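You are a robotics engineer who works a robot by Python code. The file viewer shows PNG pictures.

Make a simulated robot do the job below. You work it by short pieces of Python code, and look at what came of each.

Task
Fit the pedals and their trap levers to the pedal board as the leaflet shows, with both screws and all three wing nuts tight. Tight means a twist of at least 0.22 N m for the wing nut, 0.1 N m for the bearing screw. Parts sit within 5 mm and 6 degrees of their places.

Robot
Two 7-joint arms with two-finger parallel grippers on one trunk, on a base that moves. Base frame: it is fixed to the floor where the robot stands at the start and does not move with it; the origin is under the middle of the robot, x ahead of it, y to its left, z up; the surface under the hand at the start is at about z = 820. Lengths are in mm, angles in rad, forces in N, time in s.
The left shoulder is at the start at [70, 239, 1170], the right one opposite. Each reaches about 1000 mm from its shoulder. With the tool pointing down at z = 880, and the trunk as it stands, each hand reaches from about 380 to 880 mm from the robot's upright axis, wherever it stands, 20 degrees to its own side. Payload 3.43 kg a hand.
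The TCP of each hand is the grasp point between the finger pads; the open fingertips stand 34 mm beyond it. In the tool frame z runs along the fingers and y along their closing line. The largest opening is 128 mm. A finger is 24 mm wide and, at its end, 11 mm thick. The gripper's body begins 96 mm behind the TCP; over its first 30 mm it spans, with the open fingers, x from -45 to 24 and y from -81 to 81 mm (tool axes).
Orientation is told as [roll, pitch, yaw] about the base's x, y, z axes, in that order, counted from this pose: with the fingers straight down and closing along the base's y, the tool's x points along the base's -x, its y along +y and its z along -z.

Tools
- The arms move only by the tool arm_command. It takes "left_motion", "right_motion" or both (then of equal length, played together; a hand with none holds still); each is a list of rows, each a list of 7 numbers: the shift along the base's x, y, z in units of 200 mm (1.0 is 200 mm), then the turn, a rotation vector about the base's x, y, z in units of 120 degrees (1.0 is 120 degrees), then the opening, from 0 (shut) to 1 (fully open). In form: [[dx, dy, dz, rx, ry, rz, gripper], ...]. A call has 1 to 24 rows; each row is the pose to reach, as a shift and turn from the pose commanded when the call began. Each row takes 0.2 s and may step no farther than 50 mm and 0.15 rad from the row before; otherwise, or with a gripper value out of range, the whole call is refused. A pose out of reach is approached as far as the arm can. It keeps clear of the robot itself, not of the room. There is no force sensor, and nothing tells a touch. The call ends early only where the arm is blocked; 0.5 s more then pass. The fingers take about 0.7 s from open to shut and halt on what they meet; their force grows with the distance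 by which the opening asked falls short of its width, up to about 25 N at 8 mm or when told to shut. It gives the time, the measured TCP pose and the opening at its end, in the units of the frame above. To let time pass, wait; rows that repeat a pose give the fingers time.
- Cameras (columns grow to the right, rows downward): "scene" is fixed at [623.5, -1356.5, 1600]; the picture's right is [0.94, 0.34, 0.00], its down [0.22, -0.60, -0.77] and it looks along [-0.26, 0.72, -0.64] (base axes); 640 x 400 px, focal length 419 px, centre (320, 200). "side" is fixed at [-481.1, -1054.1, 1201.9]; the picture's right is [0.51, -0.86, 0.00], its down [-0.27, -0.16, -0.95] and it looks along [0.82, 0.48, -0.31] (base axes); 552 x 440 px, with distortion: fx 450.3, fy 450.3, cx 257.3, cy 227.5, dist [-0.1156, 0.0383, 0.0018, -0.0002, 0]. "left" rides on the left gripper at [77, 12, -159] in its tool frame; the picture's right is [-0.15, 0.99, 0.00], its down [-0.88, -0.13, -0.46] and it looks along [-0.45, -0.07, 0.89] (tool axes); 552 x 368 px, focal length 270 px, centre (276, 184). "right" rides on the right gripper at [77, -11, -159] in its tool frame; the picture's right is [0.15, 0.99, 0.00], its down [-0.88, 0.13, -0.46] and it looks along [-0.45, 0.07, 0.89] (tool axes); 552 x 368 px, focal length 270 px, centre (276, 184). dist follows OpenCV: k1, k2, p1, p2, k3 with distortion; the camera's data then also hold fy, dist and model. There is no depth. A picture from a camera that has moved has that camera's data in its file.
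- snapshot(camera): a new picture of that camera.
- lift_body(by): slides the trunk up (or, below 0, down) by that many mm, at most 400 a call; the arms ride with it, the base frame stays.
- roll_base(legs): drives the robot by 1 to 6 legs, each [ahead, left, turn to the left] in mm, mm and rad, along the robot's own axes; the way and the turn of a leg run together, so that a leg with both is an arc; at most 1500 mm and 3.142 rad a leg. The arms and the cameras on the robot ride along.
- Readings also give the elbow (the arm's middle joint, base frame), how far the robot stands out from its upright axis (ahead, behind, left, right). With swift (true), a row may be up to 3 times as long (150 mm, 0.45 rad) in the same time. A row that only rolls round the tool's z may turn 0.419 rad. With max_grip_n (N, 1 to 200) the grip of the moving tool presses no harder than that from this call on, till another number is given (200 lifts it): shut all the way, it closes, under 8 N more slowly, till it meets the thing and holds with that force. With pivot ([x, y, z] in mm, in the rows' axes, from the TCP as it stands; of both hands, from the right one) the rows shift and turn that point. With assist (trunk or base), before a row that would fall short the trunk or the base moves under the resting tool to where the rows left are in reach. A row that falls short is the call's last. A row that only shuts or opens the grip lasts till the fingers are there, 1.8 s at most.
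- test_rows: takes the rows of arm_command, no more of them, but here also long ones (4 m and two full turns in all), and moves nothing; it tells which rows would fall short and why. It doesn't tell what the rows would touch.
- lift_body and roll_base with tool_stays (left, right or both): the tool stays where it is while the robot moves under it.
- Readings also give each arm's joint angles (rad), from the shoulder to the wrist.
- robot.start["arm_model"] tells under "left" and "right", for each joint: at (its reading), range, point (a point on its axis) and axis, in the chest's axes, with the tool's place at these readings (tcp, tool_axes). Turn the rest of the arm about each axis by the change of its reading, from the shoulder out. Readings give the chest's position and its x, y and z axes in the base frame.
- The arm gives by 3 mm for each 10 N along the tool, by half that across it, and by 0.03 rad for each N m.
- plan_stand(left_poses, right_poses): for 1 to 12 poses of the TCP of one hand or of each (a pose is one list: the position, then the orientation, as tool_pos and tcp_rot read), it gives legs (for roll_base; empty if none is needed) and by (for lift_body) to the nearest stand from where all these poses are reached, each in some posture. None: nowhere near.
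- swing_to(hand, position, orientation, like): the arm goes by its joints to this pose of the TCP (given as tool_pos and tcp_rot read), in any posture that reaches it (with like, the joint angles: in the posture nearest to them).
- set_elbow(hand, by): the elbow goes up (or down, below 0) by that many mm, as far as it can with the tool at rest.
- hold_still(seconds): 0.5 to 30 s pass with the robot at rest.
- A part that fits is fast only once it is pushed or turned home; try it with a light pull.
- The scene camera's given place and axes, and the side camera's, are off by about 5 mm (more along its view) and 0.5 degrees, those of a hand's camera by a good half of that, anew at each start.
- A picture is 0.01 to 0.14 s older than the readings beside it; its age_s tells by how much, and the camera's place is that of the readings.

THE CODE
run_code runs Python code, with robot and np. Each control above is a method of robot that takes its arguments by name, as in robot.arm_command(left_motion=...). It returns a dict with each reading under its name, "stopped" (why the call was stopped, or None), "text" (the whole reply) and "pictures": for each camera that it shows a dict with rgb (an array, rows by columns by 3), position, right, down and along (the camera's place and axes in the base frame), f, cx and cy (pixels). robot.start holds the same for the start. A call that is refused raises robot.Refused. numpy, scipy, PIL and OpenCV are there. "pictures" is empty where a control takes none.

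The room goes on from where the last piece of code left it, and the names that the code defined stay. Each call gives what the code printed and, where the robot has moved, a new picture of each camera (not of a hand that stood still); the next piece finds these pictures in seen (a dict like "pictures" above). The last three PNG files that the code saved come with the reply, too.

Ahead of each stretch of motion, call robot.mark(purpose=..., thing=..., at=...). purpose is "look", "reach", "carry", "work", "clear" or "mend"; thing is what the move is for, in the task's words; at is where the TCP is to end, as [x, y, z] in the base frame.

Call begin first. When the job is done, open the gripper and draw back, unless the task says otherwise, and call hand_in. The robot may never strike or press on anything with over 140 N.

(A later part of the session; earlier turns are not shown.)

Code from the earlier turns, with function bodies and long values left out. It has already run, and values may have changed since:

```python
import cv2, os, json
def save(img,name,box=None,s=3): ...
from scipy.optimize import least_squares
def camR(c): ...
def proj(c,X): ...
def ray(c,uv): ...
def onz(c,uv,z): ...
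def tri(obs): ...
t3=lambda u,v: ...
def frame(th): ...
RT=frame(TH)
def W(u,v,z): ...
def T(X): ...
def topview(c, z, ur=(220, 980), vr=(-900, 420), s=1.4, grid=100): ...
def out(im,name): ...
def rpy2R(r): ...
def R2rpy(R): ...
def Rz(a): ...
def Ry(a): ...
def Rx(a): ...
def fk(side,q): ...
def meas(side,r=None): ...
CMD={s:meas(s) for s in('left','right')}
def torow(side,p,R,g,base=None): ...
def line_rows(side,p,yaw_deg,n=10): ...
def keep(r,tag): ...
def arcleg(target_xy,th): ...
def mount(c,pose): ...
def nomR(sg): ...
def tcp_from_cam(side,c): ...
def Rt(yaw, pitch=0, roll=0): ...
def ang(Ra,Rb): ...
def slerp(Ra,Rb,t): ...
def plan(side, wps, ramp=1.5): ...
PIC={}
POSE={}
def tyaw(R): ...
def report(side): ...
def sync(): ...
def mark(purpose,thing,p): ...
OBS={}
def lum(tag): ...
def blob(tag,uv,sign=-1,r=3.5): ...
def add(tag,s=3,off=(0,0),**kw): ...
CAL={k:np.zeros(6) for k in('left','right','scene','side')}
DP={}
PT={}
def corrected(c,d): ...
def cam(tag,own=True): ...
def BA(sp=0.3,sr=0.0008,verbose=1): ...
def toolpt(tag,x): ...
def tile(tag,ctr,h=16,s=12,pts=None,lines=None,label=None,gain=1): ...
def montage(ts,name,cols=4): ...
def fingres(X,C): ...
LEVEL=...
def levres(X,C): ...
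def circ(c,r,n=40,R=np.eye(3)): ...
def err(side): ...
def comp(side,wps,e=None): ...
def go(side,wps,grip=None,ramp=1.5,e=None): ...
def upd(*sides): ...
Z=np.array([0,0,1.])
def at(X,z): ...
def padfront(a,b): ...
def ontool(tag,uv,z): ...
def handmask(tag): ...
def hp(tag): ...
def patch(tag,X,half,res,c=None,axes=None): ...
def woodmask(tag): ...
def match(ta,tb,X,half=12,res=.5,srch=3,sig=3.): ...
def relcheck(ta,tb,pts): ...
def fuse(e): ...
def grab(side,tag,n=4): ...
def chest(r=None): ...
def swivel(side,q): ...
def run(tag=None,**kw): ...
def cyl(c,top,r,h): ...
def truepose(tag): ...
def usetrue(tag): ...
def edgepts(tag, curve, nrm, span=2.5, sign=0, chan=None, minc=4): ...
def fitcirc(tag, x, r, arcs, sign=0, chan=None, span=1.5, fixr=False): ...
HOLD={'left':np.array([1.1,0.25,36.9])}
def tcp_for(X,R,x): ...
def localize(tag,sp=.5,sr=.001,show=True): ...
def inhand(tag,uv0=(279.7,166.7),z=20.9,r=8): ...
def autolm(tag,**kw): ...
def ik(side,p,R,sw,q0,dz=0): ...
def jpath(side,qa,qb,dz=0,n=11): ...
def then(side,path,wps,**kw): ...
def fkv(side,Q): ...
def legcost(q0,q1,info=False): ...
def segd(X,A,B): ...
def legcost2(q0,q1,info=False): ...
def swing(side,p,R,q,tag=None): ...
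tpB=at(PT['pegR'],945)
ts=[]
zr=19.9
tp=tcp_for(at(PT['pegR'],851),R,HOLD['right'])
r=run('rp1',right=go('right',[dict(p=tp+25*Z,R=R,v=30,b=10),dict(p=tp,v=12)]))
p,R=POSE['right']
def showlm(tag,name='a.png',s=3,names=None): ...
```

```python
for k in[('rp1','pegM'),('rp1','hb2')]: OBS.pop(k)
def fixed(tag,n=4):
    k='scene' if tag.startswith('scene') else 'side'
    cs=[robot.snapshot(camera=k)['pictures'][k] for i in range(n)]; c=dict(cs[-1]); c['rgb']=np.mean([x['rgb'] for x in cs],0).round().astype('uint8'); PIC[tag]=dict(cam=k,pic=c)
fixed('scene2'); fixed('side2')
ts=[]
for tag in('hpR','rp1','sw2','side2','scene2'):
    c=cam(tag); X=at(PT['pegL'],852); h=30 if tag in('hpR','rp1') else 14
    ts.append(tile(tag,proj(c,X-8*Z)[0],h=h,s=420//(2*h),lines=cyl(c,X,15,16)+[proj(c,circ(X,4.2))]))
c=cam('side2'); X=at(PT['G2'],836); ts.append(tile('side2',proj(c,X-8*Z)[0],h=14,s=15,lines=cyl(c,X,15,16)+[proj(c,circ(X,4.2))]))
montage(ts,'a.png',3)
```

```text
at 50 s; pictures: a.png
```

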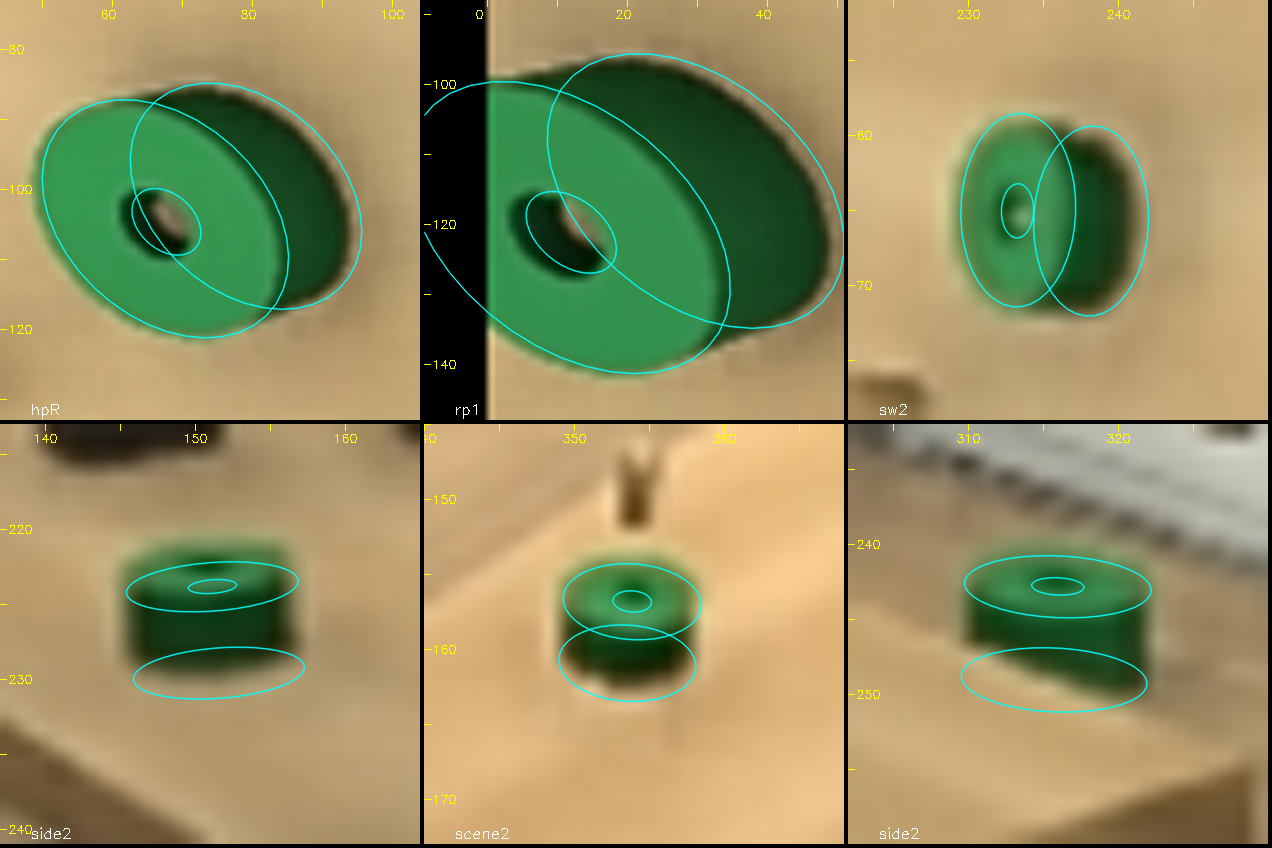

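```python
def seg(a,b,n=30): return np.array(a)+np.linspace(0,1,n)[:,None]*(np.array(b)-np.array(a))
def fitmodel(fn,x0,views,sig,iters=3,span=2.5,minc=5,mask=True,show=True,camf=None):
    x=np.array(x0,float); x00=x.copy(); sig=np.array(sig,float); C={t:(camf or cam)(t) for t,_ in views}
    for it in range(iters):
        M=fn(x); D=[]
        for t,names in views:
            for nm in names:
                sgn={'+':1,'-':-1}.get(nm[0],0); n=nm.lstrip('+-'); q=proj(C[t],M[n]); d=np.gradient(q,axis=0); d/=np.linalg.norm(d,axis=1)[:,None]; nr=np.stack([-d[:,1],d[:,0]],1)
                H,Wd=lum(t).shape; ins=(q[:,0]>3)&(q[:,0]<Wd-3)&(q[:,1]>3)&(q[:,1]<H-3)
                e,ok=edgepts(t,q,nr,span if it==0 else min(span,1.5),sgn,None,minc); ok&=ins
                if mask and PIC[t]['cam'] in('left','right'): qi=np.clip(q.astype(int),0,[Wd-1,H-1]); ok&=woodmask(t)[qi[:,1],qi[:,0]]>0
                if ok.sum()>1: D.append((t,n,ok,e[ok],nr[ok]))
        def f(y,parts=False):
            M=fn(y); o=[((proj(C[t],M[n][ok])-e)*nr).sum(1) for t,n,ok,e,nr in D]
            return o if parts else np.concatenate([a/.3/np.sqrt(max(1,len(a)/4)) for a in o]+[(y-x00)/sig])
        r=least_squares(f,x,loss='soft_l1',f_scale=1,x_scale=sig); x=r.x
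    sd=np.sqrt(np.diag(np.linalg.pinv(r.jac.T@r.jac)))
    if show:
        print('x',np.round(x,2).tolist(),'\nsd',np.round(sd,2).tolist())
        print('  '.join(f"{t}:{n}({len(a)}) {np.median(a):.2f}" for (t,n,*_),a in zip(D,f(x,True))))
    return x
def local(u,v,yaw):
    o=W(u,v,0); R=RT@Rz(np.radians(yaw)); return lambda P:o+np.array(P,float)@R.T
def boardm(x):
    F=local(*x[:3]); z,a,b=x[3:6]
    return dict(front=F(seg([-a,-b+5,z],[-a,b-5,z],120)),back=F(seg([a,-b+5,z],[a,b-5,z],120)),right=F(seg([-a+5,-b,z],[a-5,-b,z],60)),left=F(seg([-a+5,b,z],[a-5,b,z],60)))
xb=fitmodel(boardm,[511.5,-179.5,.75,837,137,330],[('hp1_l',['front']),('lp1',['front']),('hpR',['front','right']),('rp1',['front','right']),('hp1_r',['front']),('stand_l',['front','right','left']),('start_l',['left','back']),('hL1',['left','back']),('start_r',['front','right']),('sw2',['left']),('hovG_r',['right'])],[3,3,1,3,3,3])
def showm(tag,M,name='a.png',s=3,box=None,gain=1,c=None,ret=False):
    im=PIC[tag]['pic']['rgb']; box=box or (0,0,im.shape[1],290 if PIC[tag]['cam'] in('left','right') else im.shape[0]); c=c or cam(tag)
    im=cv2.resize(np.clip(im[box[1]:box[3],box[0]:box[2]]*float(gain),0,255).astype('uint8'),None,fx=s,fy=s,interpolation=cv2.INTER_CUBIC)
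    for n,Pp in M.items():
        if ((Pp-c['position'])@c['along']).min()<30: continue
        q=np.clip((proj(c,Pp)-box[:2])*s-.5,-1e4,1e4); cv2.polylines(im,[(q*16).round().astype('int32')],False,(0,255,255),1,cv2.LINE_AA,4)
    if ret: return im
    out(im,name)
showm('hpR',boardm(xb))
```

```text
x [511.39, -180.0, 0.72, 836.89, 136.71, 329.66] 
sd [0.09, 0.08, 0.02, 0.1, 0.1, 0.09]
hp1_l:front(22) -0.04  lp1:front(18) 0.23  hpR:front(64) -0.08  hpR:right(30) -0.08  rp1:front(59) -0.19  rp1:right(12) 0.24  hp1_r:front(29) 0.10  stand_l:front(39) 0.05  stand_l:right(59) -0.40  stand_l:left(43) 0.02  start_l:left(60) -0.01  start_l:back(65) 0.02  hL1:left(40) 0.04  hL1:back(10) -0.07  start_r:front(46) -0.05  start_r:right(47) -0.08  sw2:left(37) 0.08  hovG_r:right(25) 0.16
at 50 s; pictures: a.png
```

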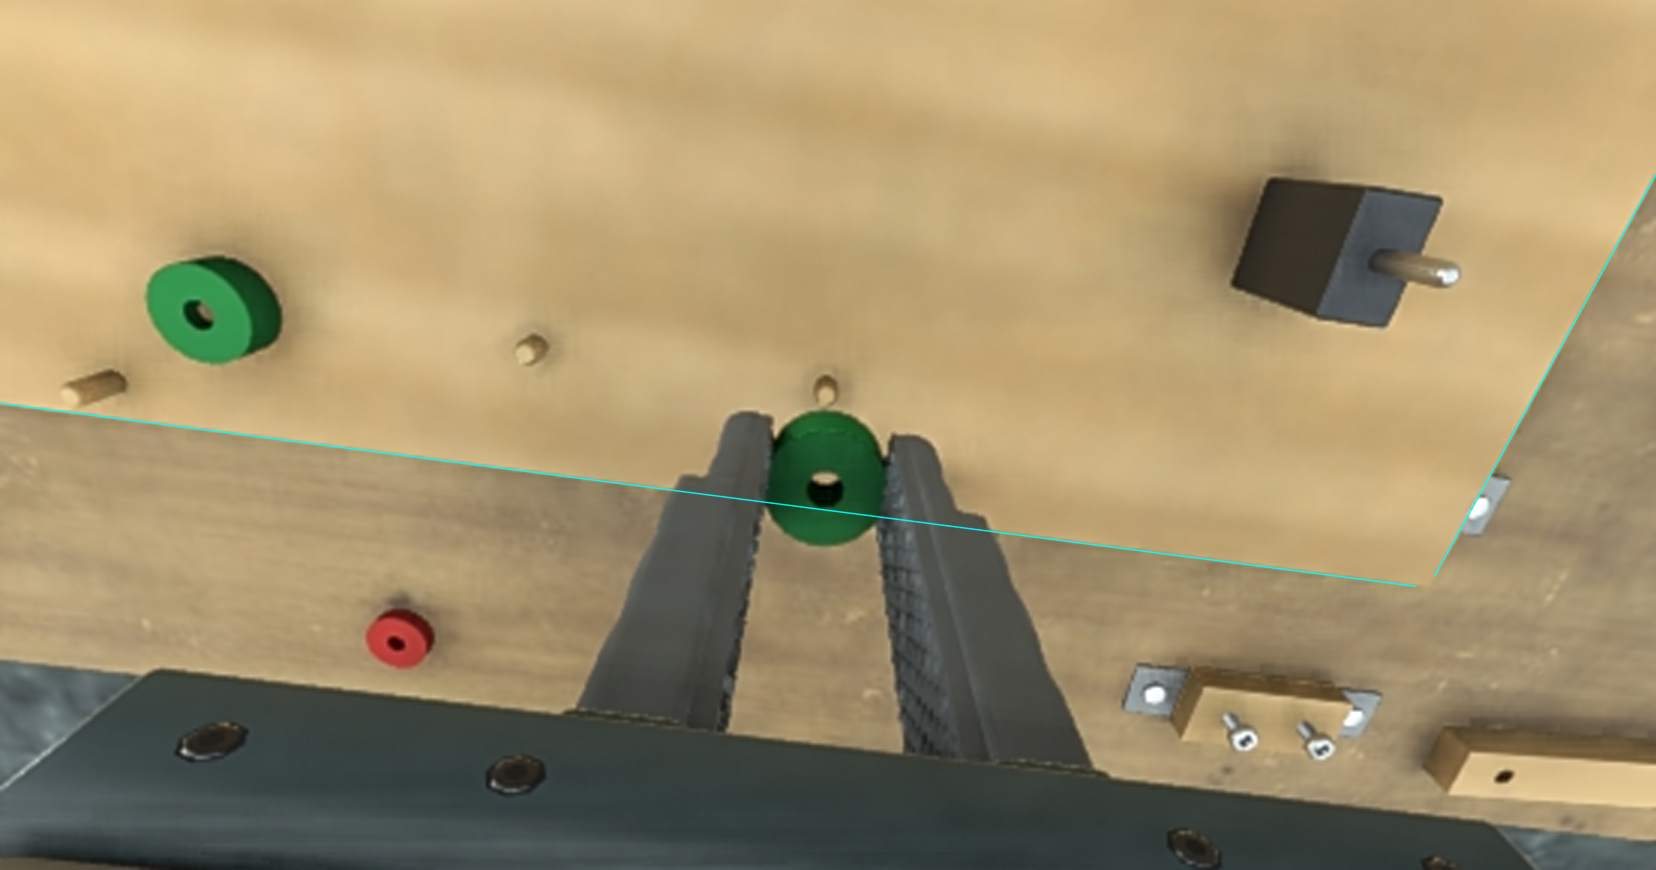

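```python
BF=local(*xb[:3]); BY=xb[2]; ZB=837.0
def toB(X): return (np.array(X)-W(xb[0],xb[1],0))@(RT@Rz(np.radians(BY)))
PT['GL']=onz(cam('hpR'),blob('hpR',(66.2,104.9),-1,7),853.5); print(toB(PT['GL']))
print({n:np.round(toB(PT[n]),1).tolist() for n in('pegL','pegM','pegR','dowR','shL','shR','cpL','pinLB','pinLF','pinR')})
R=Rt(180); tp=tcp_for(at(PT['pegR']+W(0,.15,0),836.3),R,HOLD['right'])
mark('carry','green felt buffer',tp)
r=run('rp2',right=go('right',[dict(p=tp+13*Z,R=R,v=3,b=0),dict(p=tp,v=5)]))
montage([tile('rp1',(276,160),40,9,gain=1.5),tile('rp2',(276,160),40,9,gain=1.5)],'a.png')
```

```text
[-92.8  95.3 853.5]
{'pegL': [-92.3, 94.1, 845.5], 'pegM': [-92.3, -0.6, 845.5], 'pegR': [-92.2, -95.3, 845.5], 'dowR': [-122.7, -136.8, 853.0], 'shL': [102.7, 47.2, 869.6], 'shR': [102.8, -48.0, 869.6], 'cpL': [103.2, 129.8, 874.8], 'pinLB': [12.2, 189.7, 914.5], 'pinLF': [-47.5, 224.8, 914.5], 'pinR': [-26.6, -224.8, 914.5]}
right tcp [421.48, -276.66, 874.46] rot [-0.09, 0.22, 179.89] | err [1.71, -0.86, 1.98] [0.03, -0.05, 0.02] | grip 27.3 q [1.41, 0.49, -1.55, 2.3, -1.72, 1.62, 1.8] t 51.3
at 51 s; pictures: scene, right, side, a.png
```

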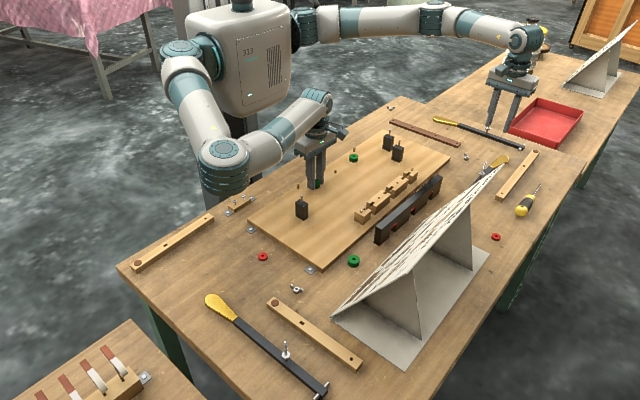

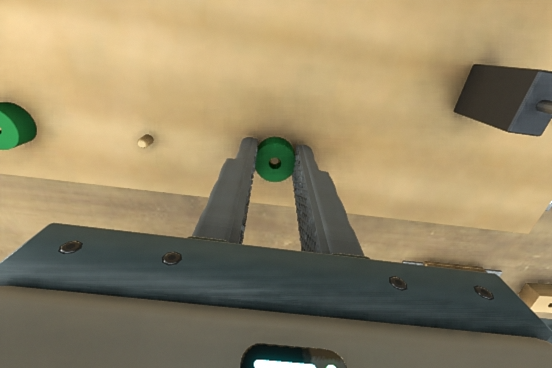

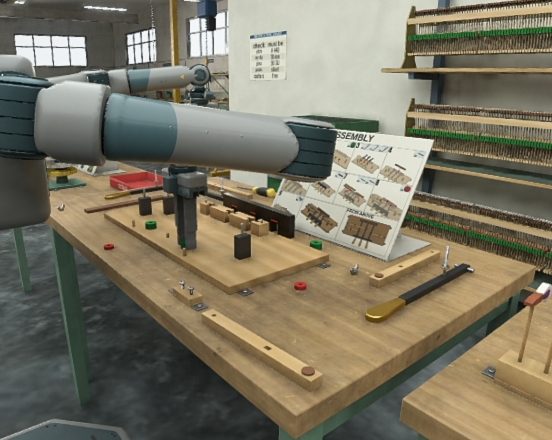

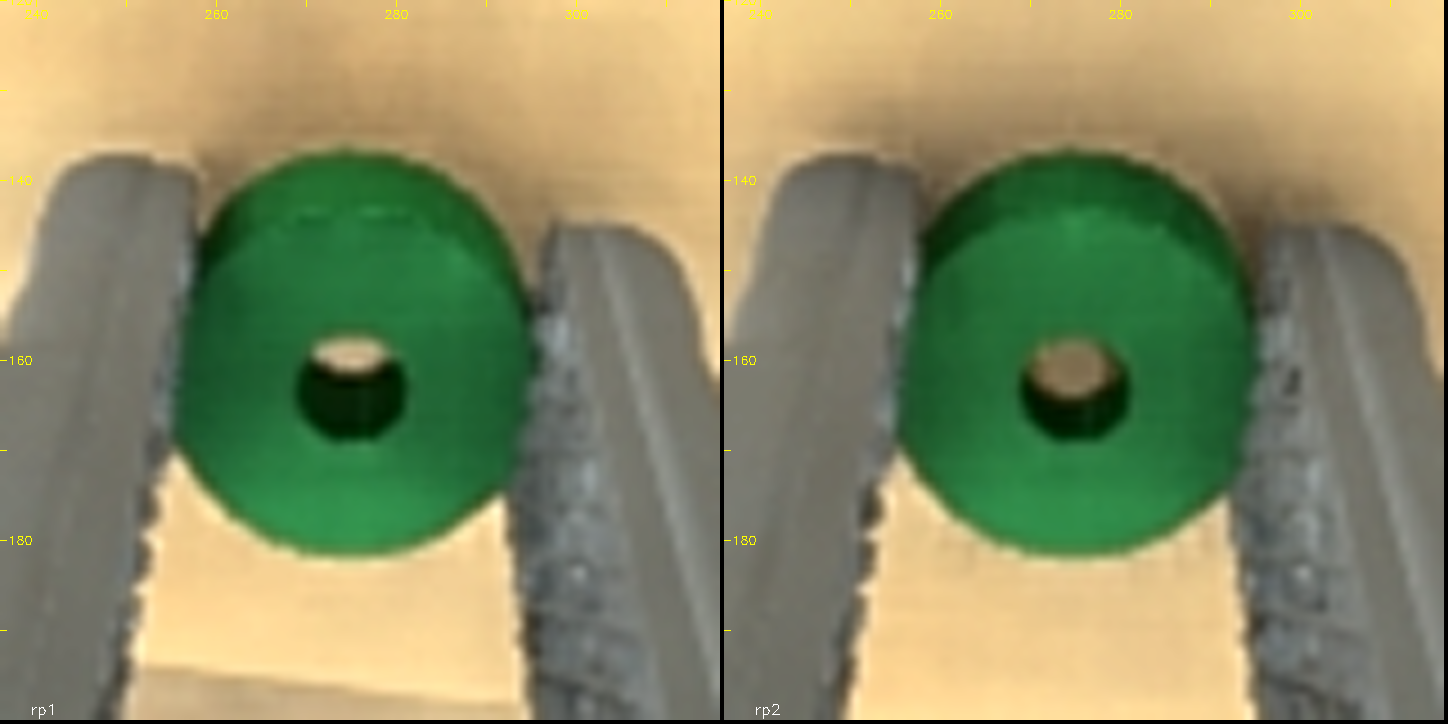

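```python
ZB=837.7
p=POSE['right'][0]; hv=at(PT['G2'],945)
a=go('right',[],grip=46)
a=then('right',a,[dict(p=at(p,985),b=55),dict(p=at(hv,985),b=35),dict(p=hv,R=Rt(180),v=25)])
mark('reach','green felt buffer',at(hv,857.5))
r=run('hG2',right=a)
showlm('hG2')
```

```text
right tcp [688.31, -430.27, 943.65] rot [-0.02, 0.16, 179.95] | err [1.05, -0.67, -1.63] [-0.04, 0.01, 0.08] | grip 45.4 q [1.55, 0.62, -1.47, 1.48, -1.6, 1.65, 0.86] t 54.7
at 55 s; pictures: scene, right, side, a.png
```

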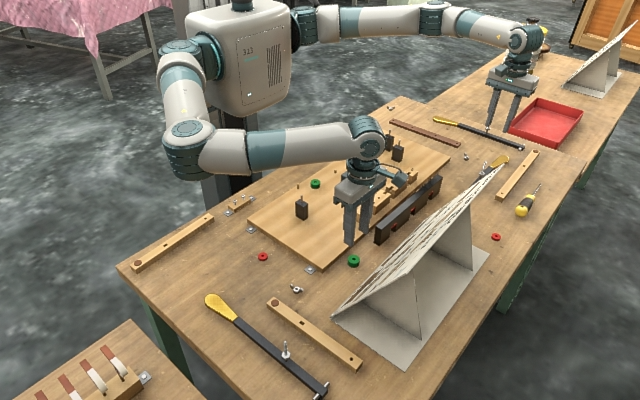

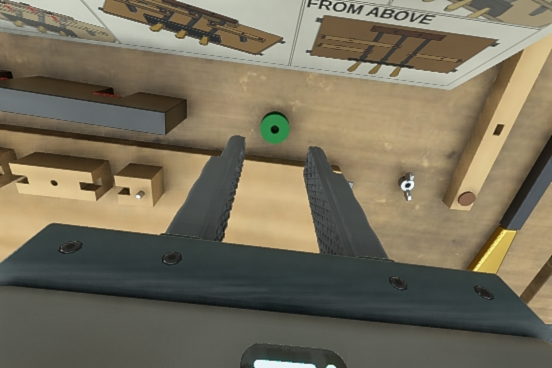

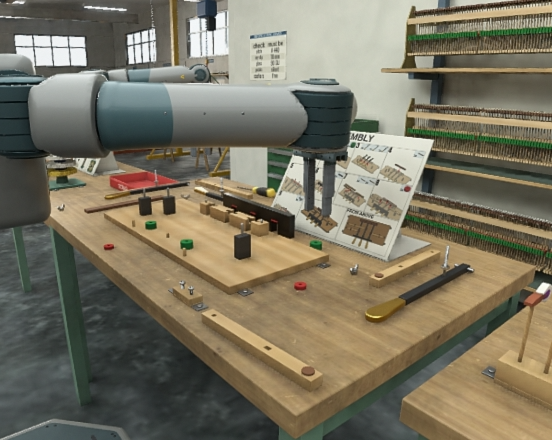

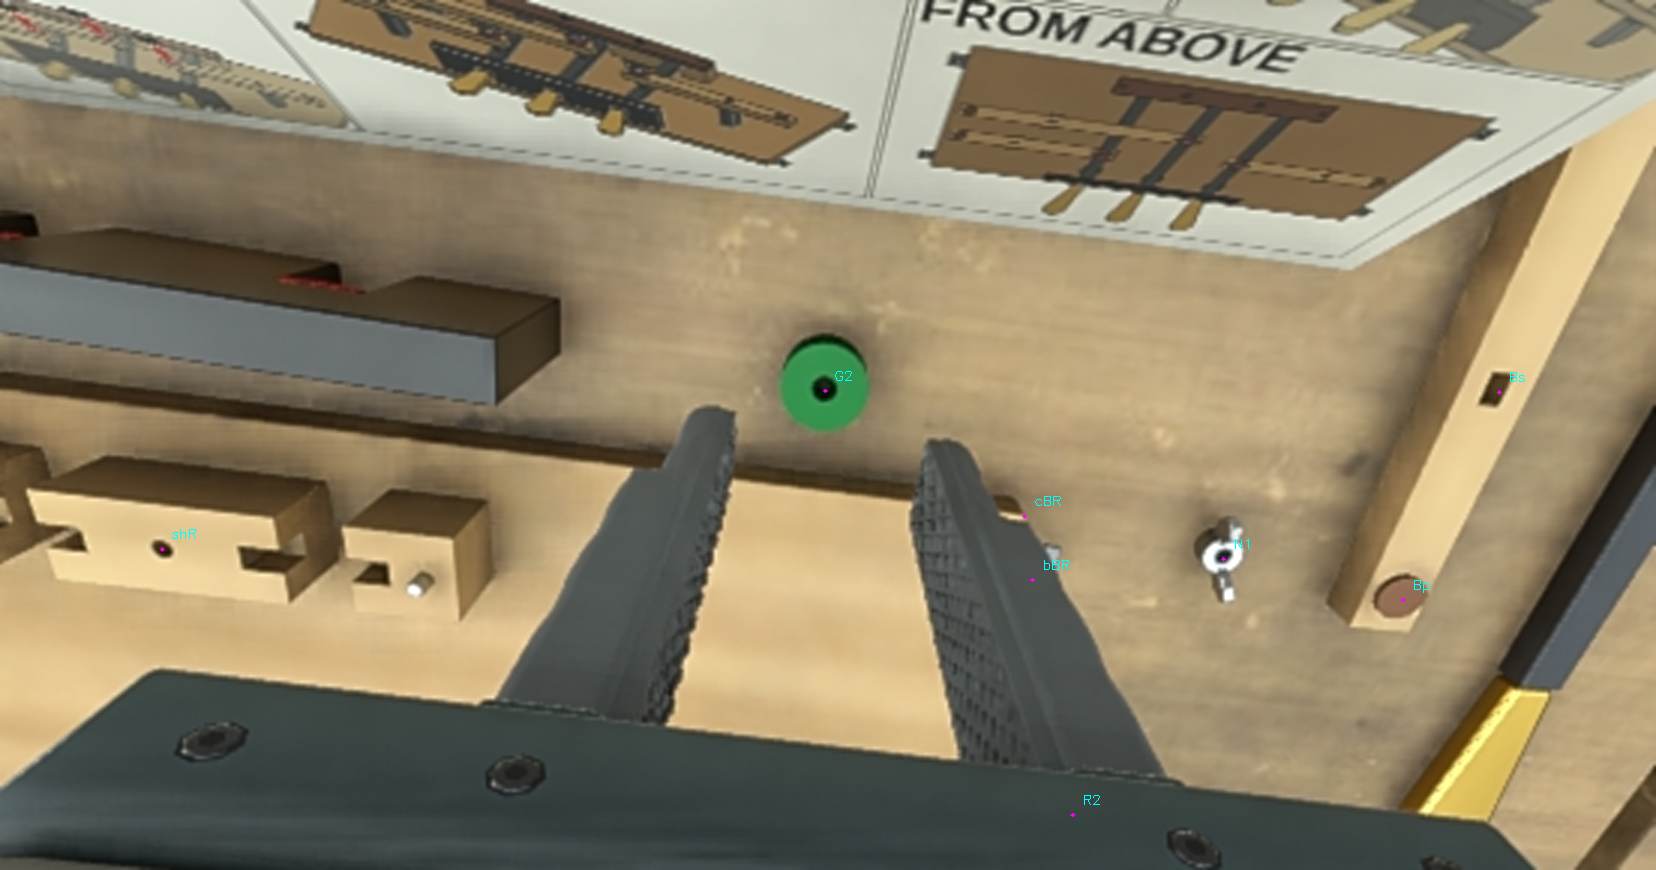

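```python
autolm('hG2',G2=-6,shR=-5,N1=-4,Bs=-7); add('hG2',Bp=(1399,596),cpR=(414,590))
BA(sp=.5,sr=.001,verbose=0); usetrue('hG2'); print(T(PT['G2']))
g=at(PT['G2'],857.5)
a=go('right',[dict(p=g+30*Z,R=Rt(180),v=35,b=10),dict(p=g,v=15)]); a+= [a[-1]]; a+=[(a[-1][0],a[-1][1],0)]
mark('reach','green felt buffer',g)
r=run('gG2',right=a,max_grip_n=10)
montage([tile('gG2',(276,160),40,9,gain=1.5)],'a.png')
```

```text
cost 150.1 dof 279
left [-2.17, -0.8, 1.54] [-0.18, 0.19, -0.08] sd [0.25, 0.31, 0.37] [0.08, 0.05, 0.04]
right [0.27, 1.31, 2.52] [0.2, -0.1, 0.02] sd [0.23, 0.27, 0.35] [0.06, 0.05, 0.04]
scene [1.53, -0.25, -6.78] [-0.72, -0.53, 0.69] sd [1.51, 2.27, 0.97] [0.11, 0.07, 0.05]
side [1.05, 1.63, 2.52] [-0.53, 0.13, -0.08] sd [1.07, 1.32, 1.21] [0.08, 0.07, 0.07]
  big start_r cFR [-1.3  0.7]
[ 687.9 -430.2  836.1]
right tcp [687.76, -429.96, 857.77] rot [-0.03, -0.11, 179.88] | err [0.79, -0.71, -0.84] [-0.05, 0.14, -0.08] | grip 29.5 q [1.43, 0.62, -1.51, 1.47, -1.69, 1.53, 0.85] t 57.8
at 58 s; pictures: scene, right, side, a.png
```

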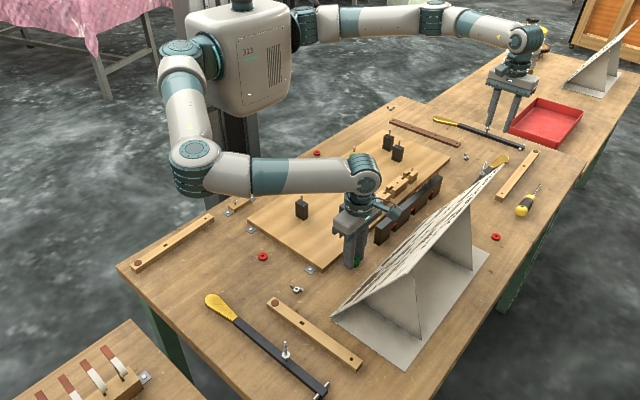

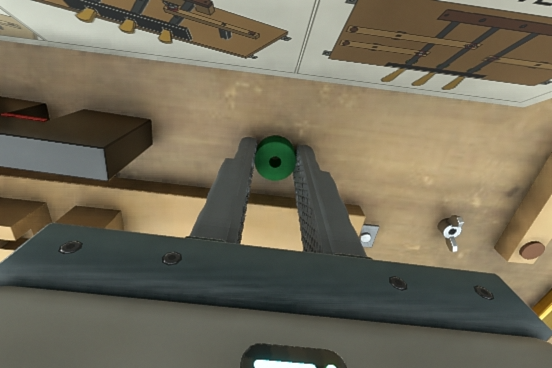

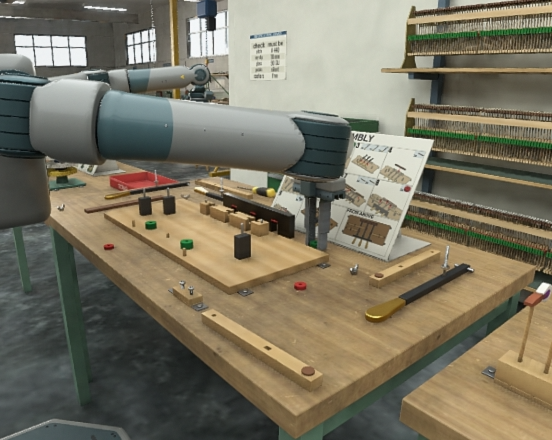

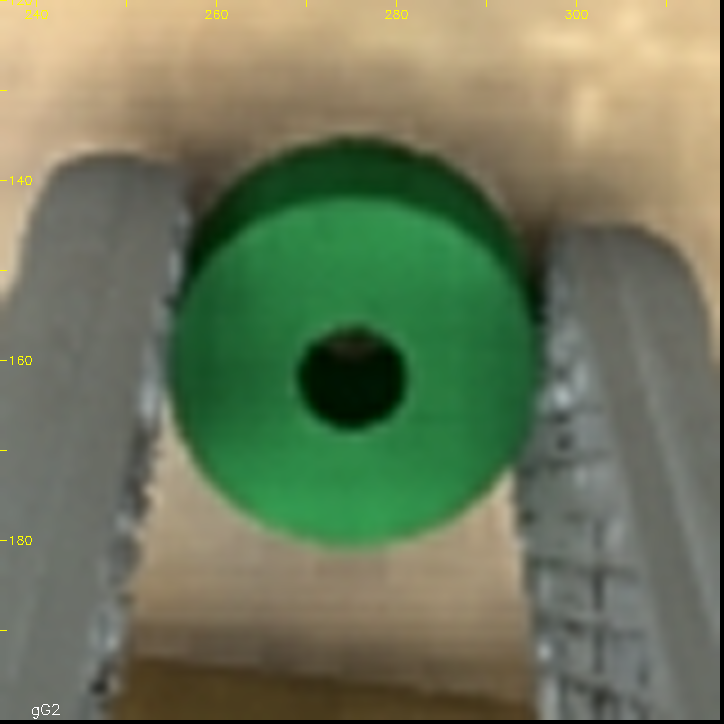

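```python
autolm('gG2',N1=-5); add('gG2',s=1,Bp=(531.5,249)); localize('gG2')
zr=POSE['right'][0][2]-836.1; t='gG2'; x=fitcirc(t,[.2,0,zr],4,[(70,290)],sign=1); print(x)
HOLD['right']=x[0]+[0,0,16]
p=POSE['right'][0]; R=Rt(180); X=BF([-92.3,-.3,853]); tp=tcp_for(X,R,HOLD['right'])
a=[(CMD['right'][0],CMD['right'][1],0)]
a=then('right',a,[dict(p=at(p,975),b=55),dict(p=at(tp,975),b=50),dict(p=tp+20*Z,R=R,v=35,b=5),dict(p=tp,v=12)])
mark('carry','green felt buffer',tp-15*Z)
r=run('mp1',right=a)
t='mp1'; print(fitcirc(t,[.2,0,zr],4,[(70,290)],sign=1))
showlm('mp1')
```

```text
gG2 dp [0.2, 0.01, -0.24] [0.0, -0.02, -0.01] {'N1': [0.0, -0.2], 'Bp': [0.1, 1.0]}
(array([ 0.4, -0.1, 21.9]), np.float64(4.278183215460951), 0.07)
right tcp [419.28, -181.07, 891.42] rot [0.05, -0.17, 179.86] | err [1.49, -0.49, -0.09] [-0.13, 0.31, -0.22] | grip 29.5 q [1.45, 0.24, -1.55, 2.15, -1.68, 1.63, 1.9] t 61.4
(array([ 0.4, -0.1, 21.9]), np.float64(4.3515943505636185), 0.07)
at 61 s; pictures: scene, right, side, a.png
```

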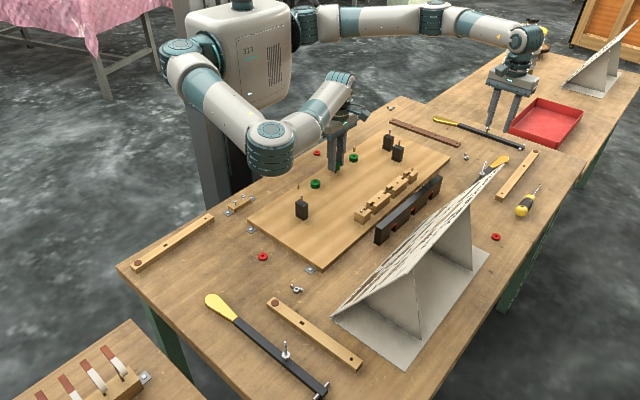

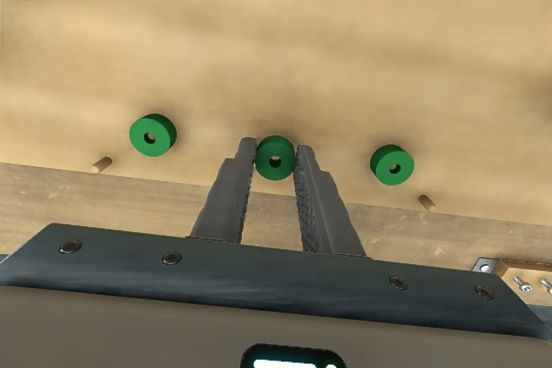

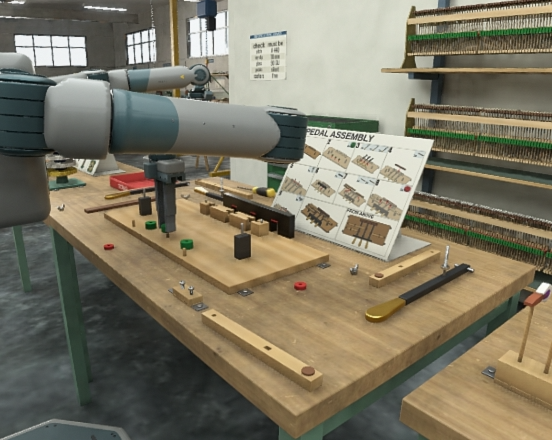

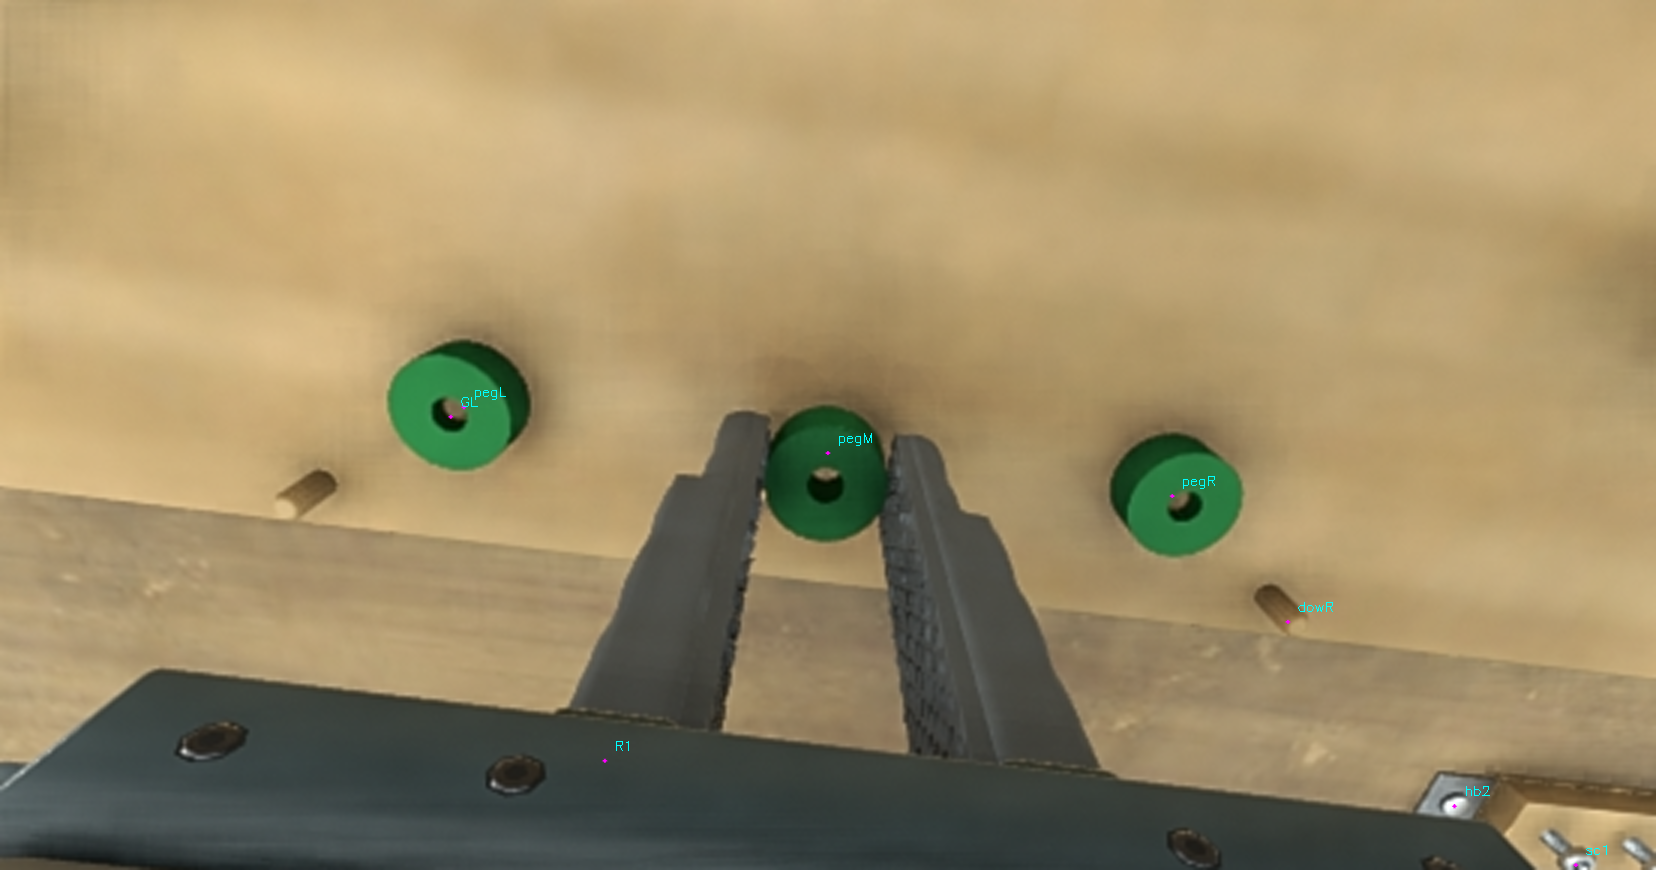

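```python
def locedges(tag,M,names,sp=.5,sr=.001,span=2.5,minc=4,show=True,sig=.3):
    # camera pose from known edges plus this picture's point landmarks
    e=PIC[tag]; sc=np.array([sp]*3+[sr]*3); x=DP.get(tag,np.zeros(6))/sc
    ob=[(n,*OBS[t,n]) for t,n in OBS if t==tag and n in PT]
    for it in range(3):
        c=corrected(e['pic'],CAL[e['cam']]+x*sc); D=[]
        for nm in names:
            sgn={'+':1,'-':-1}.get(nm[0],0); n=nm.lstrip('+-'); q=proj(c,M[n]); d=np.gradient(q,axis=0); d/=np.linalg.norm(d,axis=1)[:,None]; nr=np.stack([-d[:,1],d[:,0]],1)
            ed,ok=edgepts(tag,q,nr,span if it==0 else 1.5,sgn,None,minc); ok&=(q[:,0]>3)&(q[:,0]<549)&(q[:,1]>3)&(q[:,1]<365)&((M[n]-c['position'])@c['along']>30)
            qi=np.clip(q.astype(int),0,[551,367]); ok&=woodmask(tag)[qi[:,1],qi[:,0]]>0
            if ok.sum()>1: D.append((n,M[n][ok],ed[ok],nr[ok]))
        def f(y,parts=False):
            c=corrected(e['pic'],CAL[e['cam']]+y*sc); o=[((proj(c,X)-ed)*nr).sum(1) for n,X,ed,nr in D]; pp=[proj(c,PT[n])[0]-uv for n,uv,s in ob]
            if parts: return o,pp
            return np.concatenate([a/sig/np.sqrt(max(1,len(a)/3)) for a in o]+[a/np.hypot(k[2],.15) for a,k in zip(pp,ob)]+[y])
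        x=least_squares(f,x,loss='soft_l1',f_scale=1.5).x
    DP[tag]=x*sc; usetrue(tag)
    if show:
        o,pp=f(x,True); print(tag,'dp',np.round(DP[tag][:3],2).tolist(),np.round(np.degrees(DP[tag][3:]),2).tolist(),' '.join(f"{d[0]}({len(a)}){np.median(a):.2f}" for d,a in zip(D,o)),{k[0]:np.round(a,1).tolist() for k,a in zip(ob,pp)})
BM=boardm(xb)
locedges('mp1',BM,['front'])
def wcirc(tag,X,r,arcs=((0,360),),sign=0,chan=None,span=2,fixr=False):
    c=cam(tag); X=np.array(X,float); a=np.radians(np.concatenate([np.arange(*k,6) for k in arcs])); U=np.stack([np.cos(a),np.sin(a),0*a],1)@RT.T
    for it in range(3):
        q=proj(c,X+r*U); n=proj(c,X+(r+.1)*U)-q; n/=np.linalg.norm(n,axis=1)[:,None]
        e,ok=edgepts(tag,q,n,span,sign,chan); Pp=np.array([onz(c,u,X[2])[:2] for u in e[ok]])
        s=least_squares(lambda y:np.r_[np.linalg.norm(Pp-y[:2],axis=1)-y[2],(y[2]-r)*(100 if fixr else 0)],[*X[:2],r],loss='soft_l1',f_scale=.15); X[:2]=s.x[:2]; r=s.x[2]
    return X,r
G=PIC['mp1']['pic']['rgb'][...,1].astype('f')
a_,r1=wcirc('mp1',at(PT['pegL'],853.7),4.2,sign=1,chan=G); b_,r2=wcirc('mp1',at(PT['pegR'],853.7),4.2,sign=1,chan=G); print(toB(a_),r1,toB(b_),r2)
p,R=POSE['right']; print('held',toB(p+R@HOLD['right']))
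```

```text
mp1 dp [-0.04, 0.38, -0.01] [0.02, 0.0, 0.0] front(66)-0.01 {}
[-92.2  94.5 853.7] 4.299311386994111 [-92.  -95.3 853.7] 4.366604688308235
held [-92.2   0.1 853.7]
at 61 s; pictures: none, as the robot has not moved
```

```python
R=Rt(180); tp=tcp_for(BF([-92.2,-.5,837.2]),R,HOLD['right'])
mark('carry','green felt buffer',tp)
r=run('mp2',right=go('right',[dict(p=tp+14*Z,R=R,v=3,b=0),dict(p=tp,v=5)]))
montage([tile('mp1',(276,160),40,9,gain=1.5),tile('mp2',(276,160),40,9,gain=1.5)],'a.png')
```

```text
right tcp [419.09, -181.52, 875.57] rot [-0.13, 0.13, -179.58] | err [1.37, -0.27, 0.61] [0.01, 0.2, 0.2] | grip 29.5 q [1.44, 0.25, -1.58, 2.15, -1.71, 1.6, 1.89] t 62.8
at 63 s; pictures: scene, right, side, a.png
```

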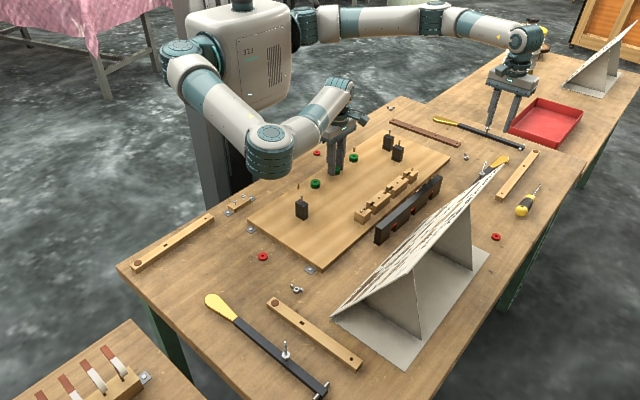

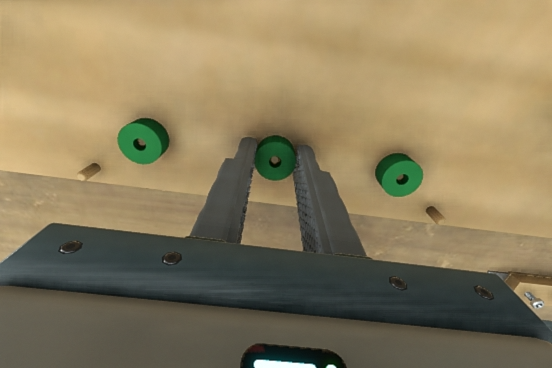

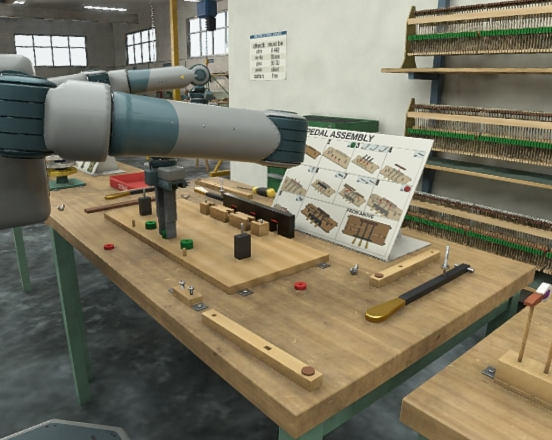

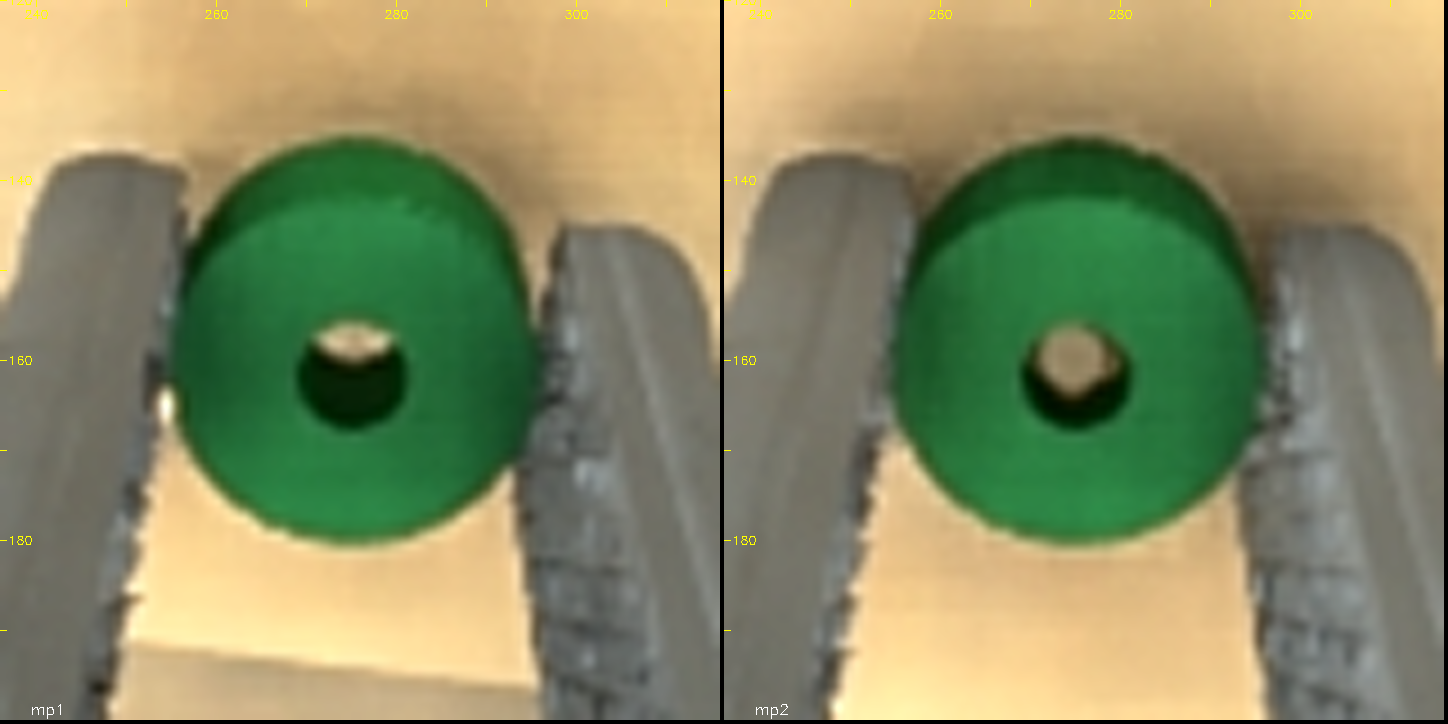

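```python
ts=[]
for tag,ctr,h in(('hL1',(266,248),18),('gripG_l',(135,262),24),('stand_l',(375,209),14),('scene',(321,391),16),('side',(463,268),16),('side',(445,258),16),('hovG_l',(288,243),18),('hL1',(238,34),18)):
    ts.append(tile(tag,ctr,h,432//(2*h)))
montage(ts,'a.png')
f=lambda tag,uv,z: print(tag,T(onz(cam(tag),uv,z)))
f('hL1',t3(797,716),828); f('hL1',t3(808,770),828); f('hL1',t3(1288,678),832);f('hL1',t3(783,362),832); f('stand_l',t3(1121,606),828); f('stand_l',t3(1124,649),828); f('scene',t3(985,1150),828);f('scene',t3(943,1193),828);f('scene',t3(705,958),832); f('hG2',t3(1540,688),832)
for o in([('hL1',t3(698,97)),('start_l',t3(606,727))],[('scene',t3(856,1026)),('side',t3(1344,740)),('stand_l',t3(99,793))],[('start_l',t3(1089,676)),('scene',t3(1472,357)),('side',t3(467,511))]):
    X,e=tri([(cam(t),uv) for t,uv in o]); print('stud top',T(X),e)
for o in([('hL1',t3(721,103)),('start_l',t3(619,689))],[('scene',t3(857,1063)),('side',t3(1336,797)),('stand_l',t3(147,749))],[('start_l',t3(1072,640)),('hovG_l',t3(866,728))]):
    X,e=tri([(cam(t),uv) for t,uv in o]); print('collar',T(X),e)
```

```text
hL1 [790.2 376.6 828. ]
hL1 [790.3 412.4 828. ]
hL1 [549.8 385.9 832. ]
hL1 [765.6 198.  832. ]
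stand_l [756.7 -44.7 828. ]
stand_l [792.3 -42.2 828. ]
scene [ 846.2 -709.9  828. ]
scene [ 844.8 -748.1  828. ]
scene [ 605.5 -738.7  832. ]
hG2 [ 605.8 -738.7  832. ]
stud top [770.7 106.8 893.6] [[0.1, 0.9], [-0.4, -0.1]]
stud top [ 755.9 -732.4  897.3] [[-0.1, 0.3], [-0.2, -0.3], [0.0, -0.1]]
stud top [661.  389.8 895.8] [[-0.3, 0.3], [0.1, -1.1], [0.3, 0.9]]
collar [768.6 106.8 856.5] [[0.0, 0.2], [-0.1, -0.0]]
collar [ 755.4 -732.6  855.5] [[0.1, -0.0], [-0.2, 0.3], [-0.3, 0.3]]
collar [660.4 390.6 855.1] [[-0.1, -0.1], [-0.1, 0.2]]
at 63 s; pictures: a.png
```

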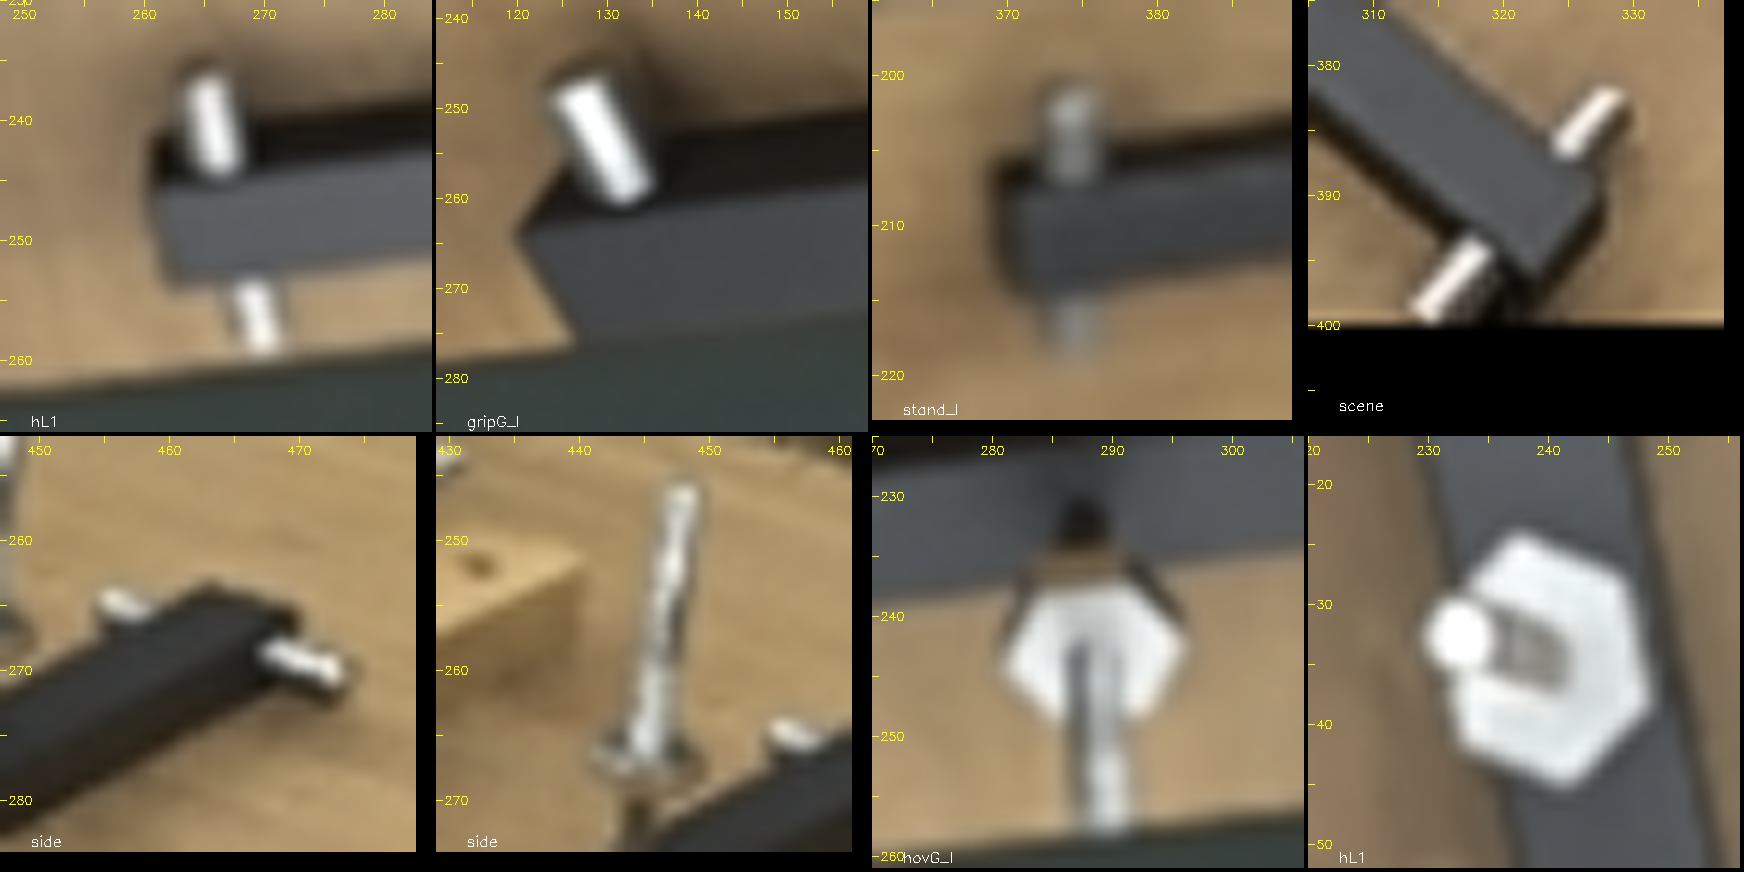

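```python
def blockm(x):
    cx,cy,z,a,g,s,e,end,sp=x; M={}
    ys=[(-end,-sp-g),(-sp+g,-g),(g,sp-g),(sp+g,end)]
    for i,(y0,y1) in enumerate(ys):
        M[f'f{i}']=seg([-a,y0+2,z],[-a,y1-2,z],12); M[f'b{i}']=seg([a,y0+2,z],[a,y1-2,z],12)
    M['eR']=seg([-a+2,-end,z],[a-2,-end,z],8); M['eL']=seg([-a+2,end,z],[a-2,end,z],8)
    for k,yc in zip('RML',(-sp,0,sp)):
        for sn,sg in(('r',-1),('l',1)):
            M[f'g{k}{sn}f']=seg([-a+2,yc+sg*g,z],[-s-2,yc+sg*g,z],4); M[f'g{k}{sn}b']=seg([s+2,yc+sg*g,z],[a-2,yc+sg*g,z],4)
            M[f's{k}{sn}f']=seg([-s,yc+sg*(g+2),z],[-s,yc+sg*(e-2),z],5); M[f's{k}{sn}b']=seg([s,yc+sg*(g+2),z],[s,yc+sg*(e-2),z],5)
            M[f's{k}{sn}e']=seg([-s+2,yc+sg*e,z],[s-2,yc+sg*e,z],3)
    return {n:BF(Pp+[cx,cy,0]) for n,Pp in M.items()}
x0=[102.8,-.4,869.6,16,10,4.5,23,140,95]
nm=list(blockm(x0))
xk=fitmodel(blockm,x0,[(t,nm) for t in('hp1_l','lp1','hG2','stand_l','start_l')],[2,2,2,3,3,2,3,4,1],span=2,minc=10,show=False); print(np.round(xk,2).tolist())
KM=blockm(xk)
montage([showm('hp1_l',KM,s=5,box=(0,0,140,220),ret=1),showm('hG2',KM,s=5,box=(0,130,180,220),ret=1)],'a.png')
montage([showm('stand_l',KM,s=8,box=(210,120,400,180),ret=1),showm('start_l',KM,s=8,box=(0,95,150,160),ret=1)],'b.png',1)
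```

```text
[102.74, -0.32, 869.38, 16.15, 10.46, 4.15, 23.28, 139.9, 95.01]
at 63 s; pictures: a.png, b.png
```

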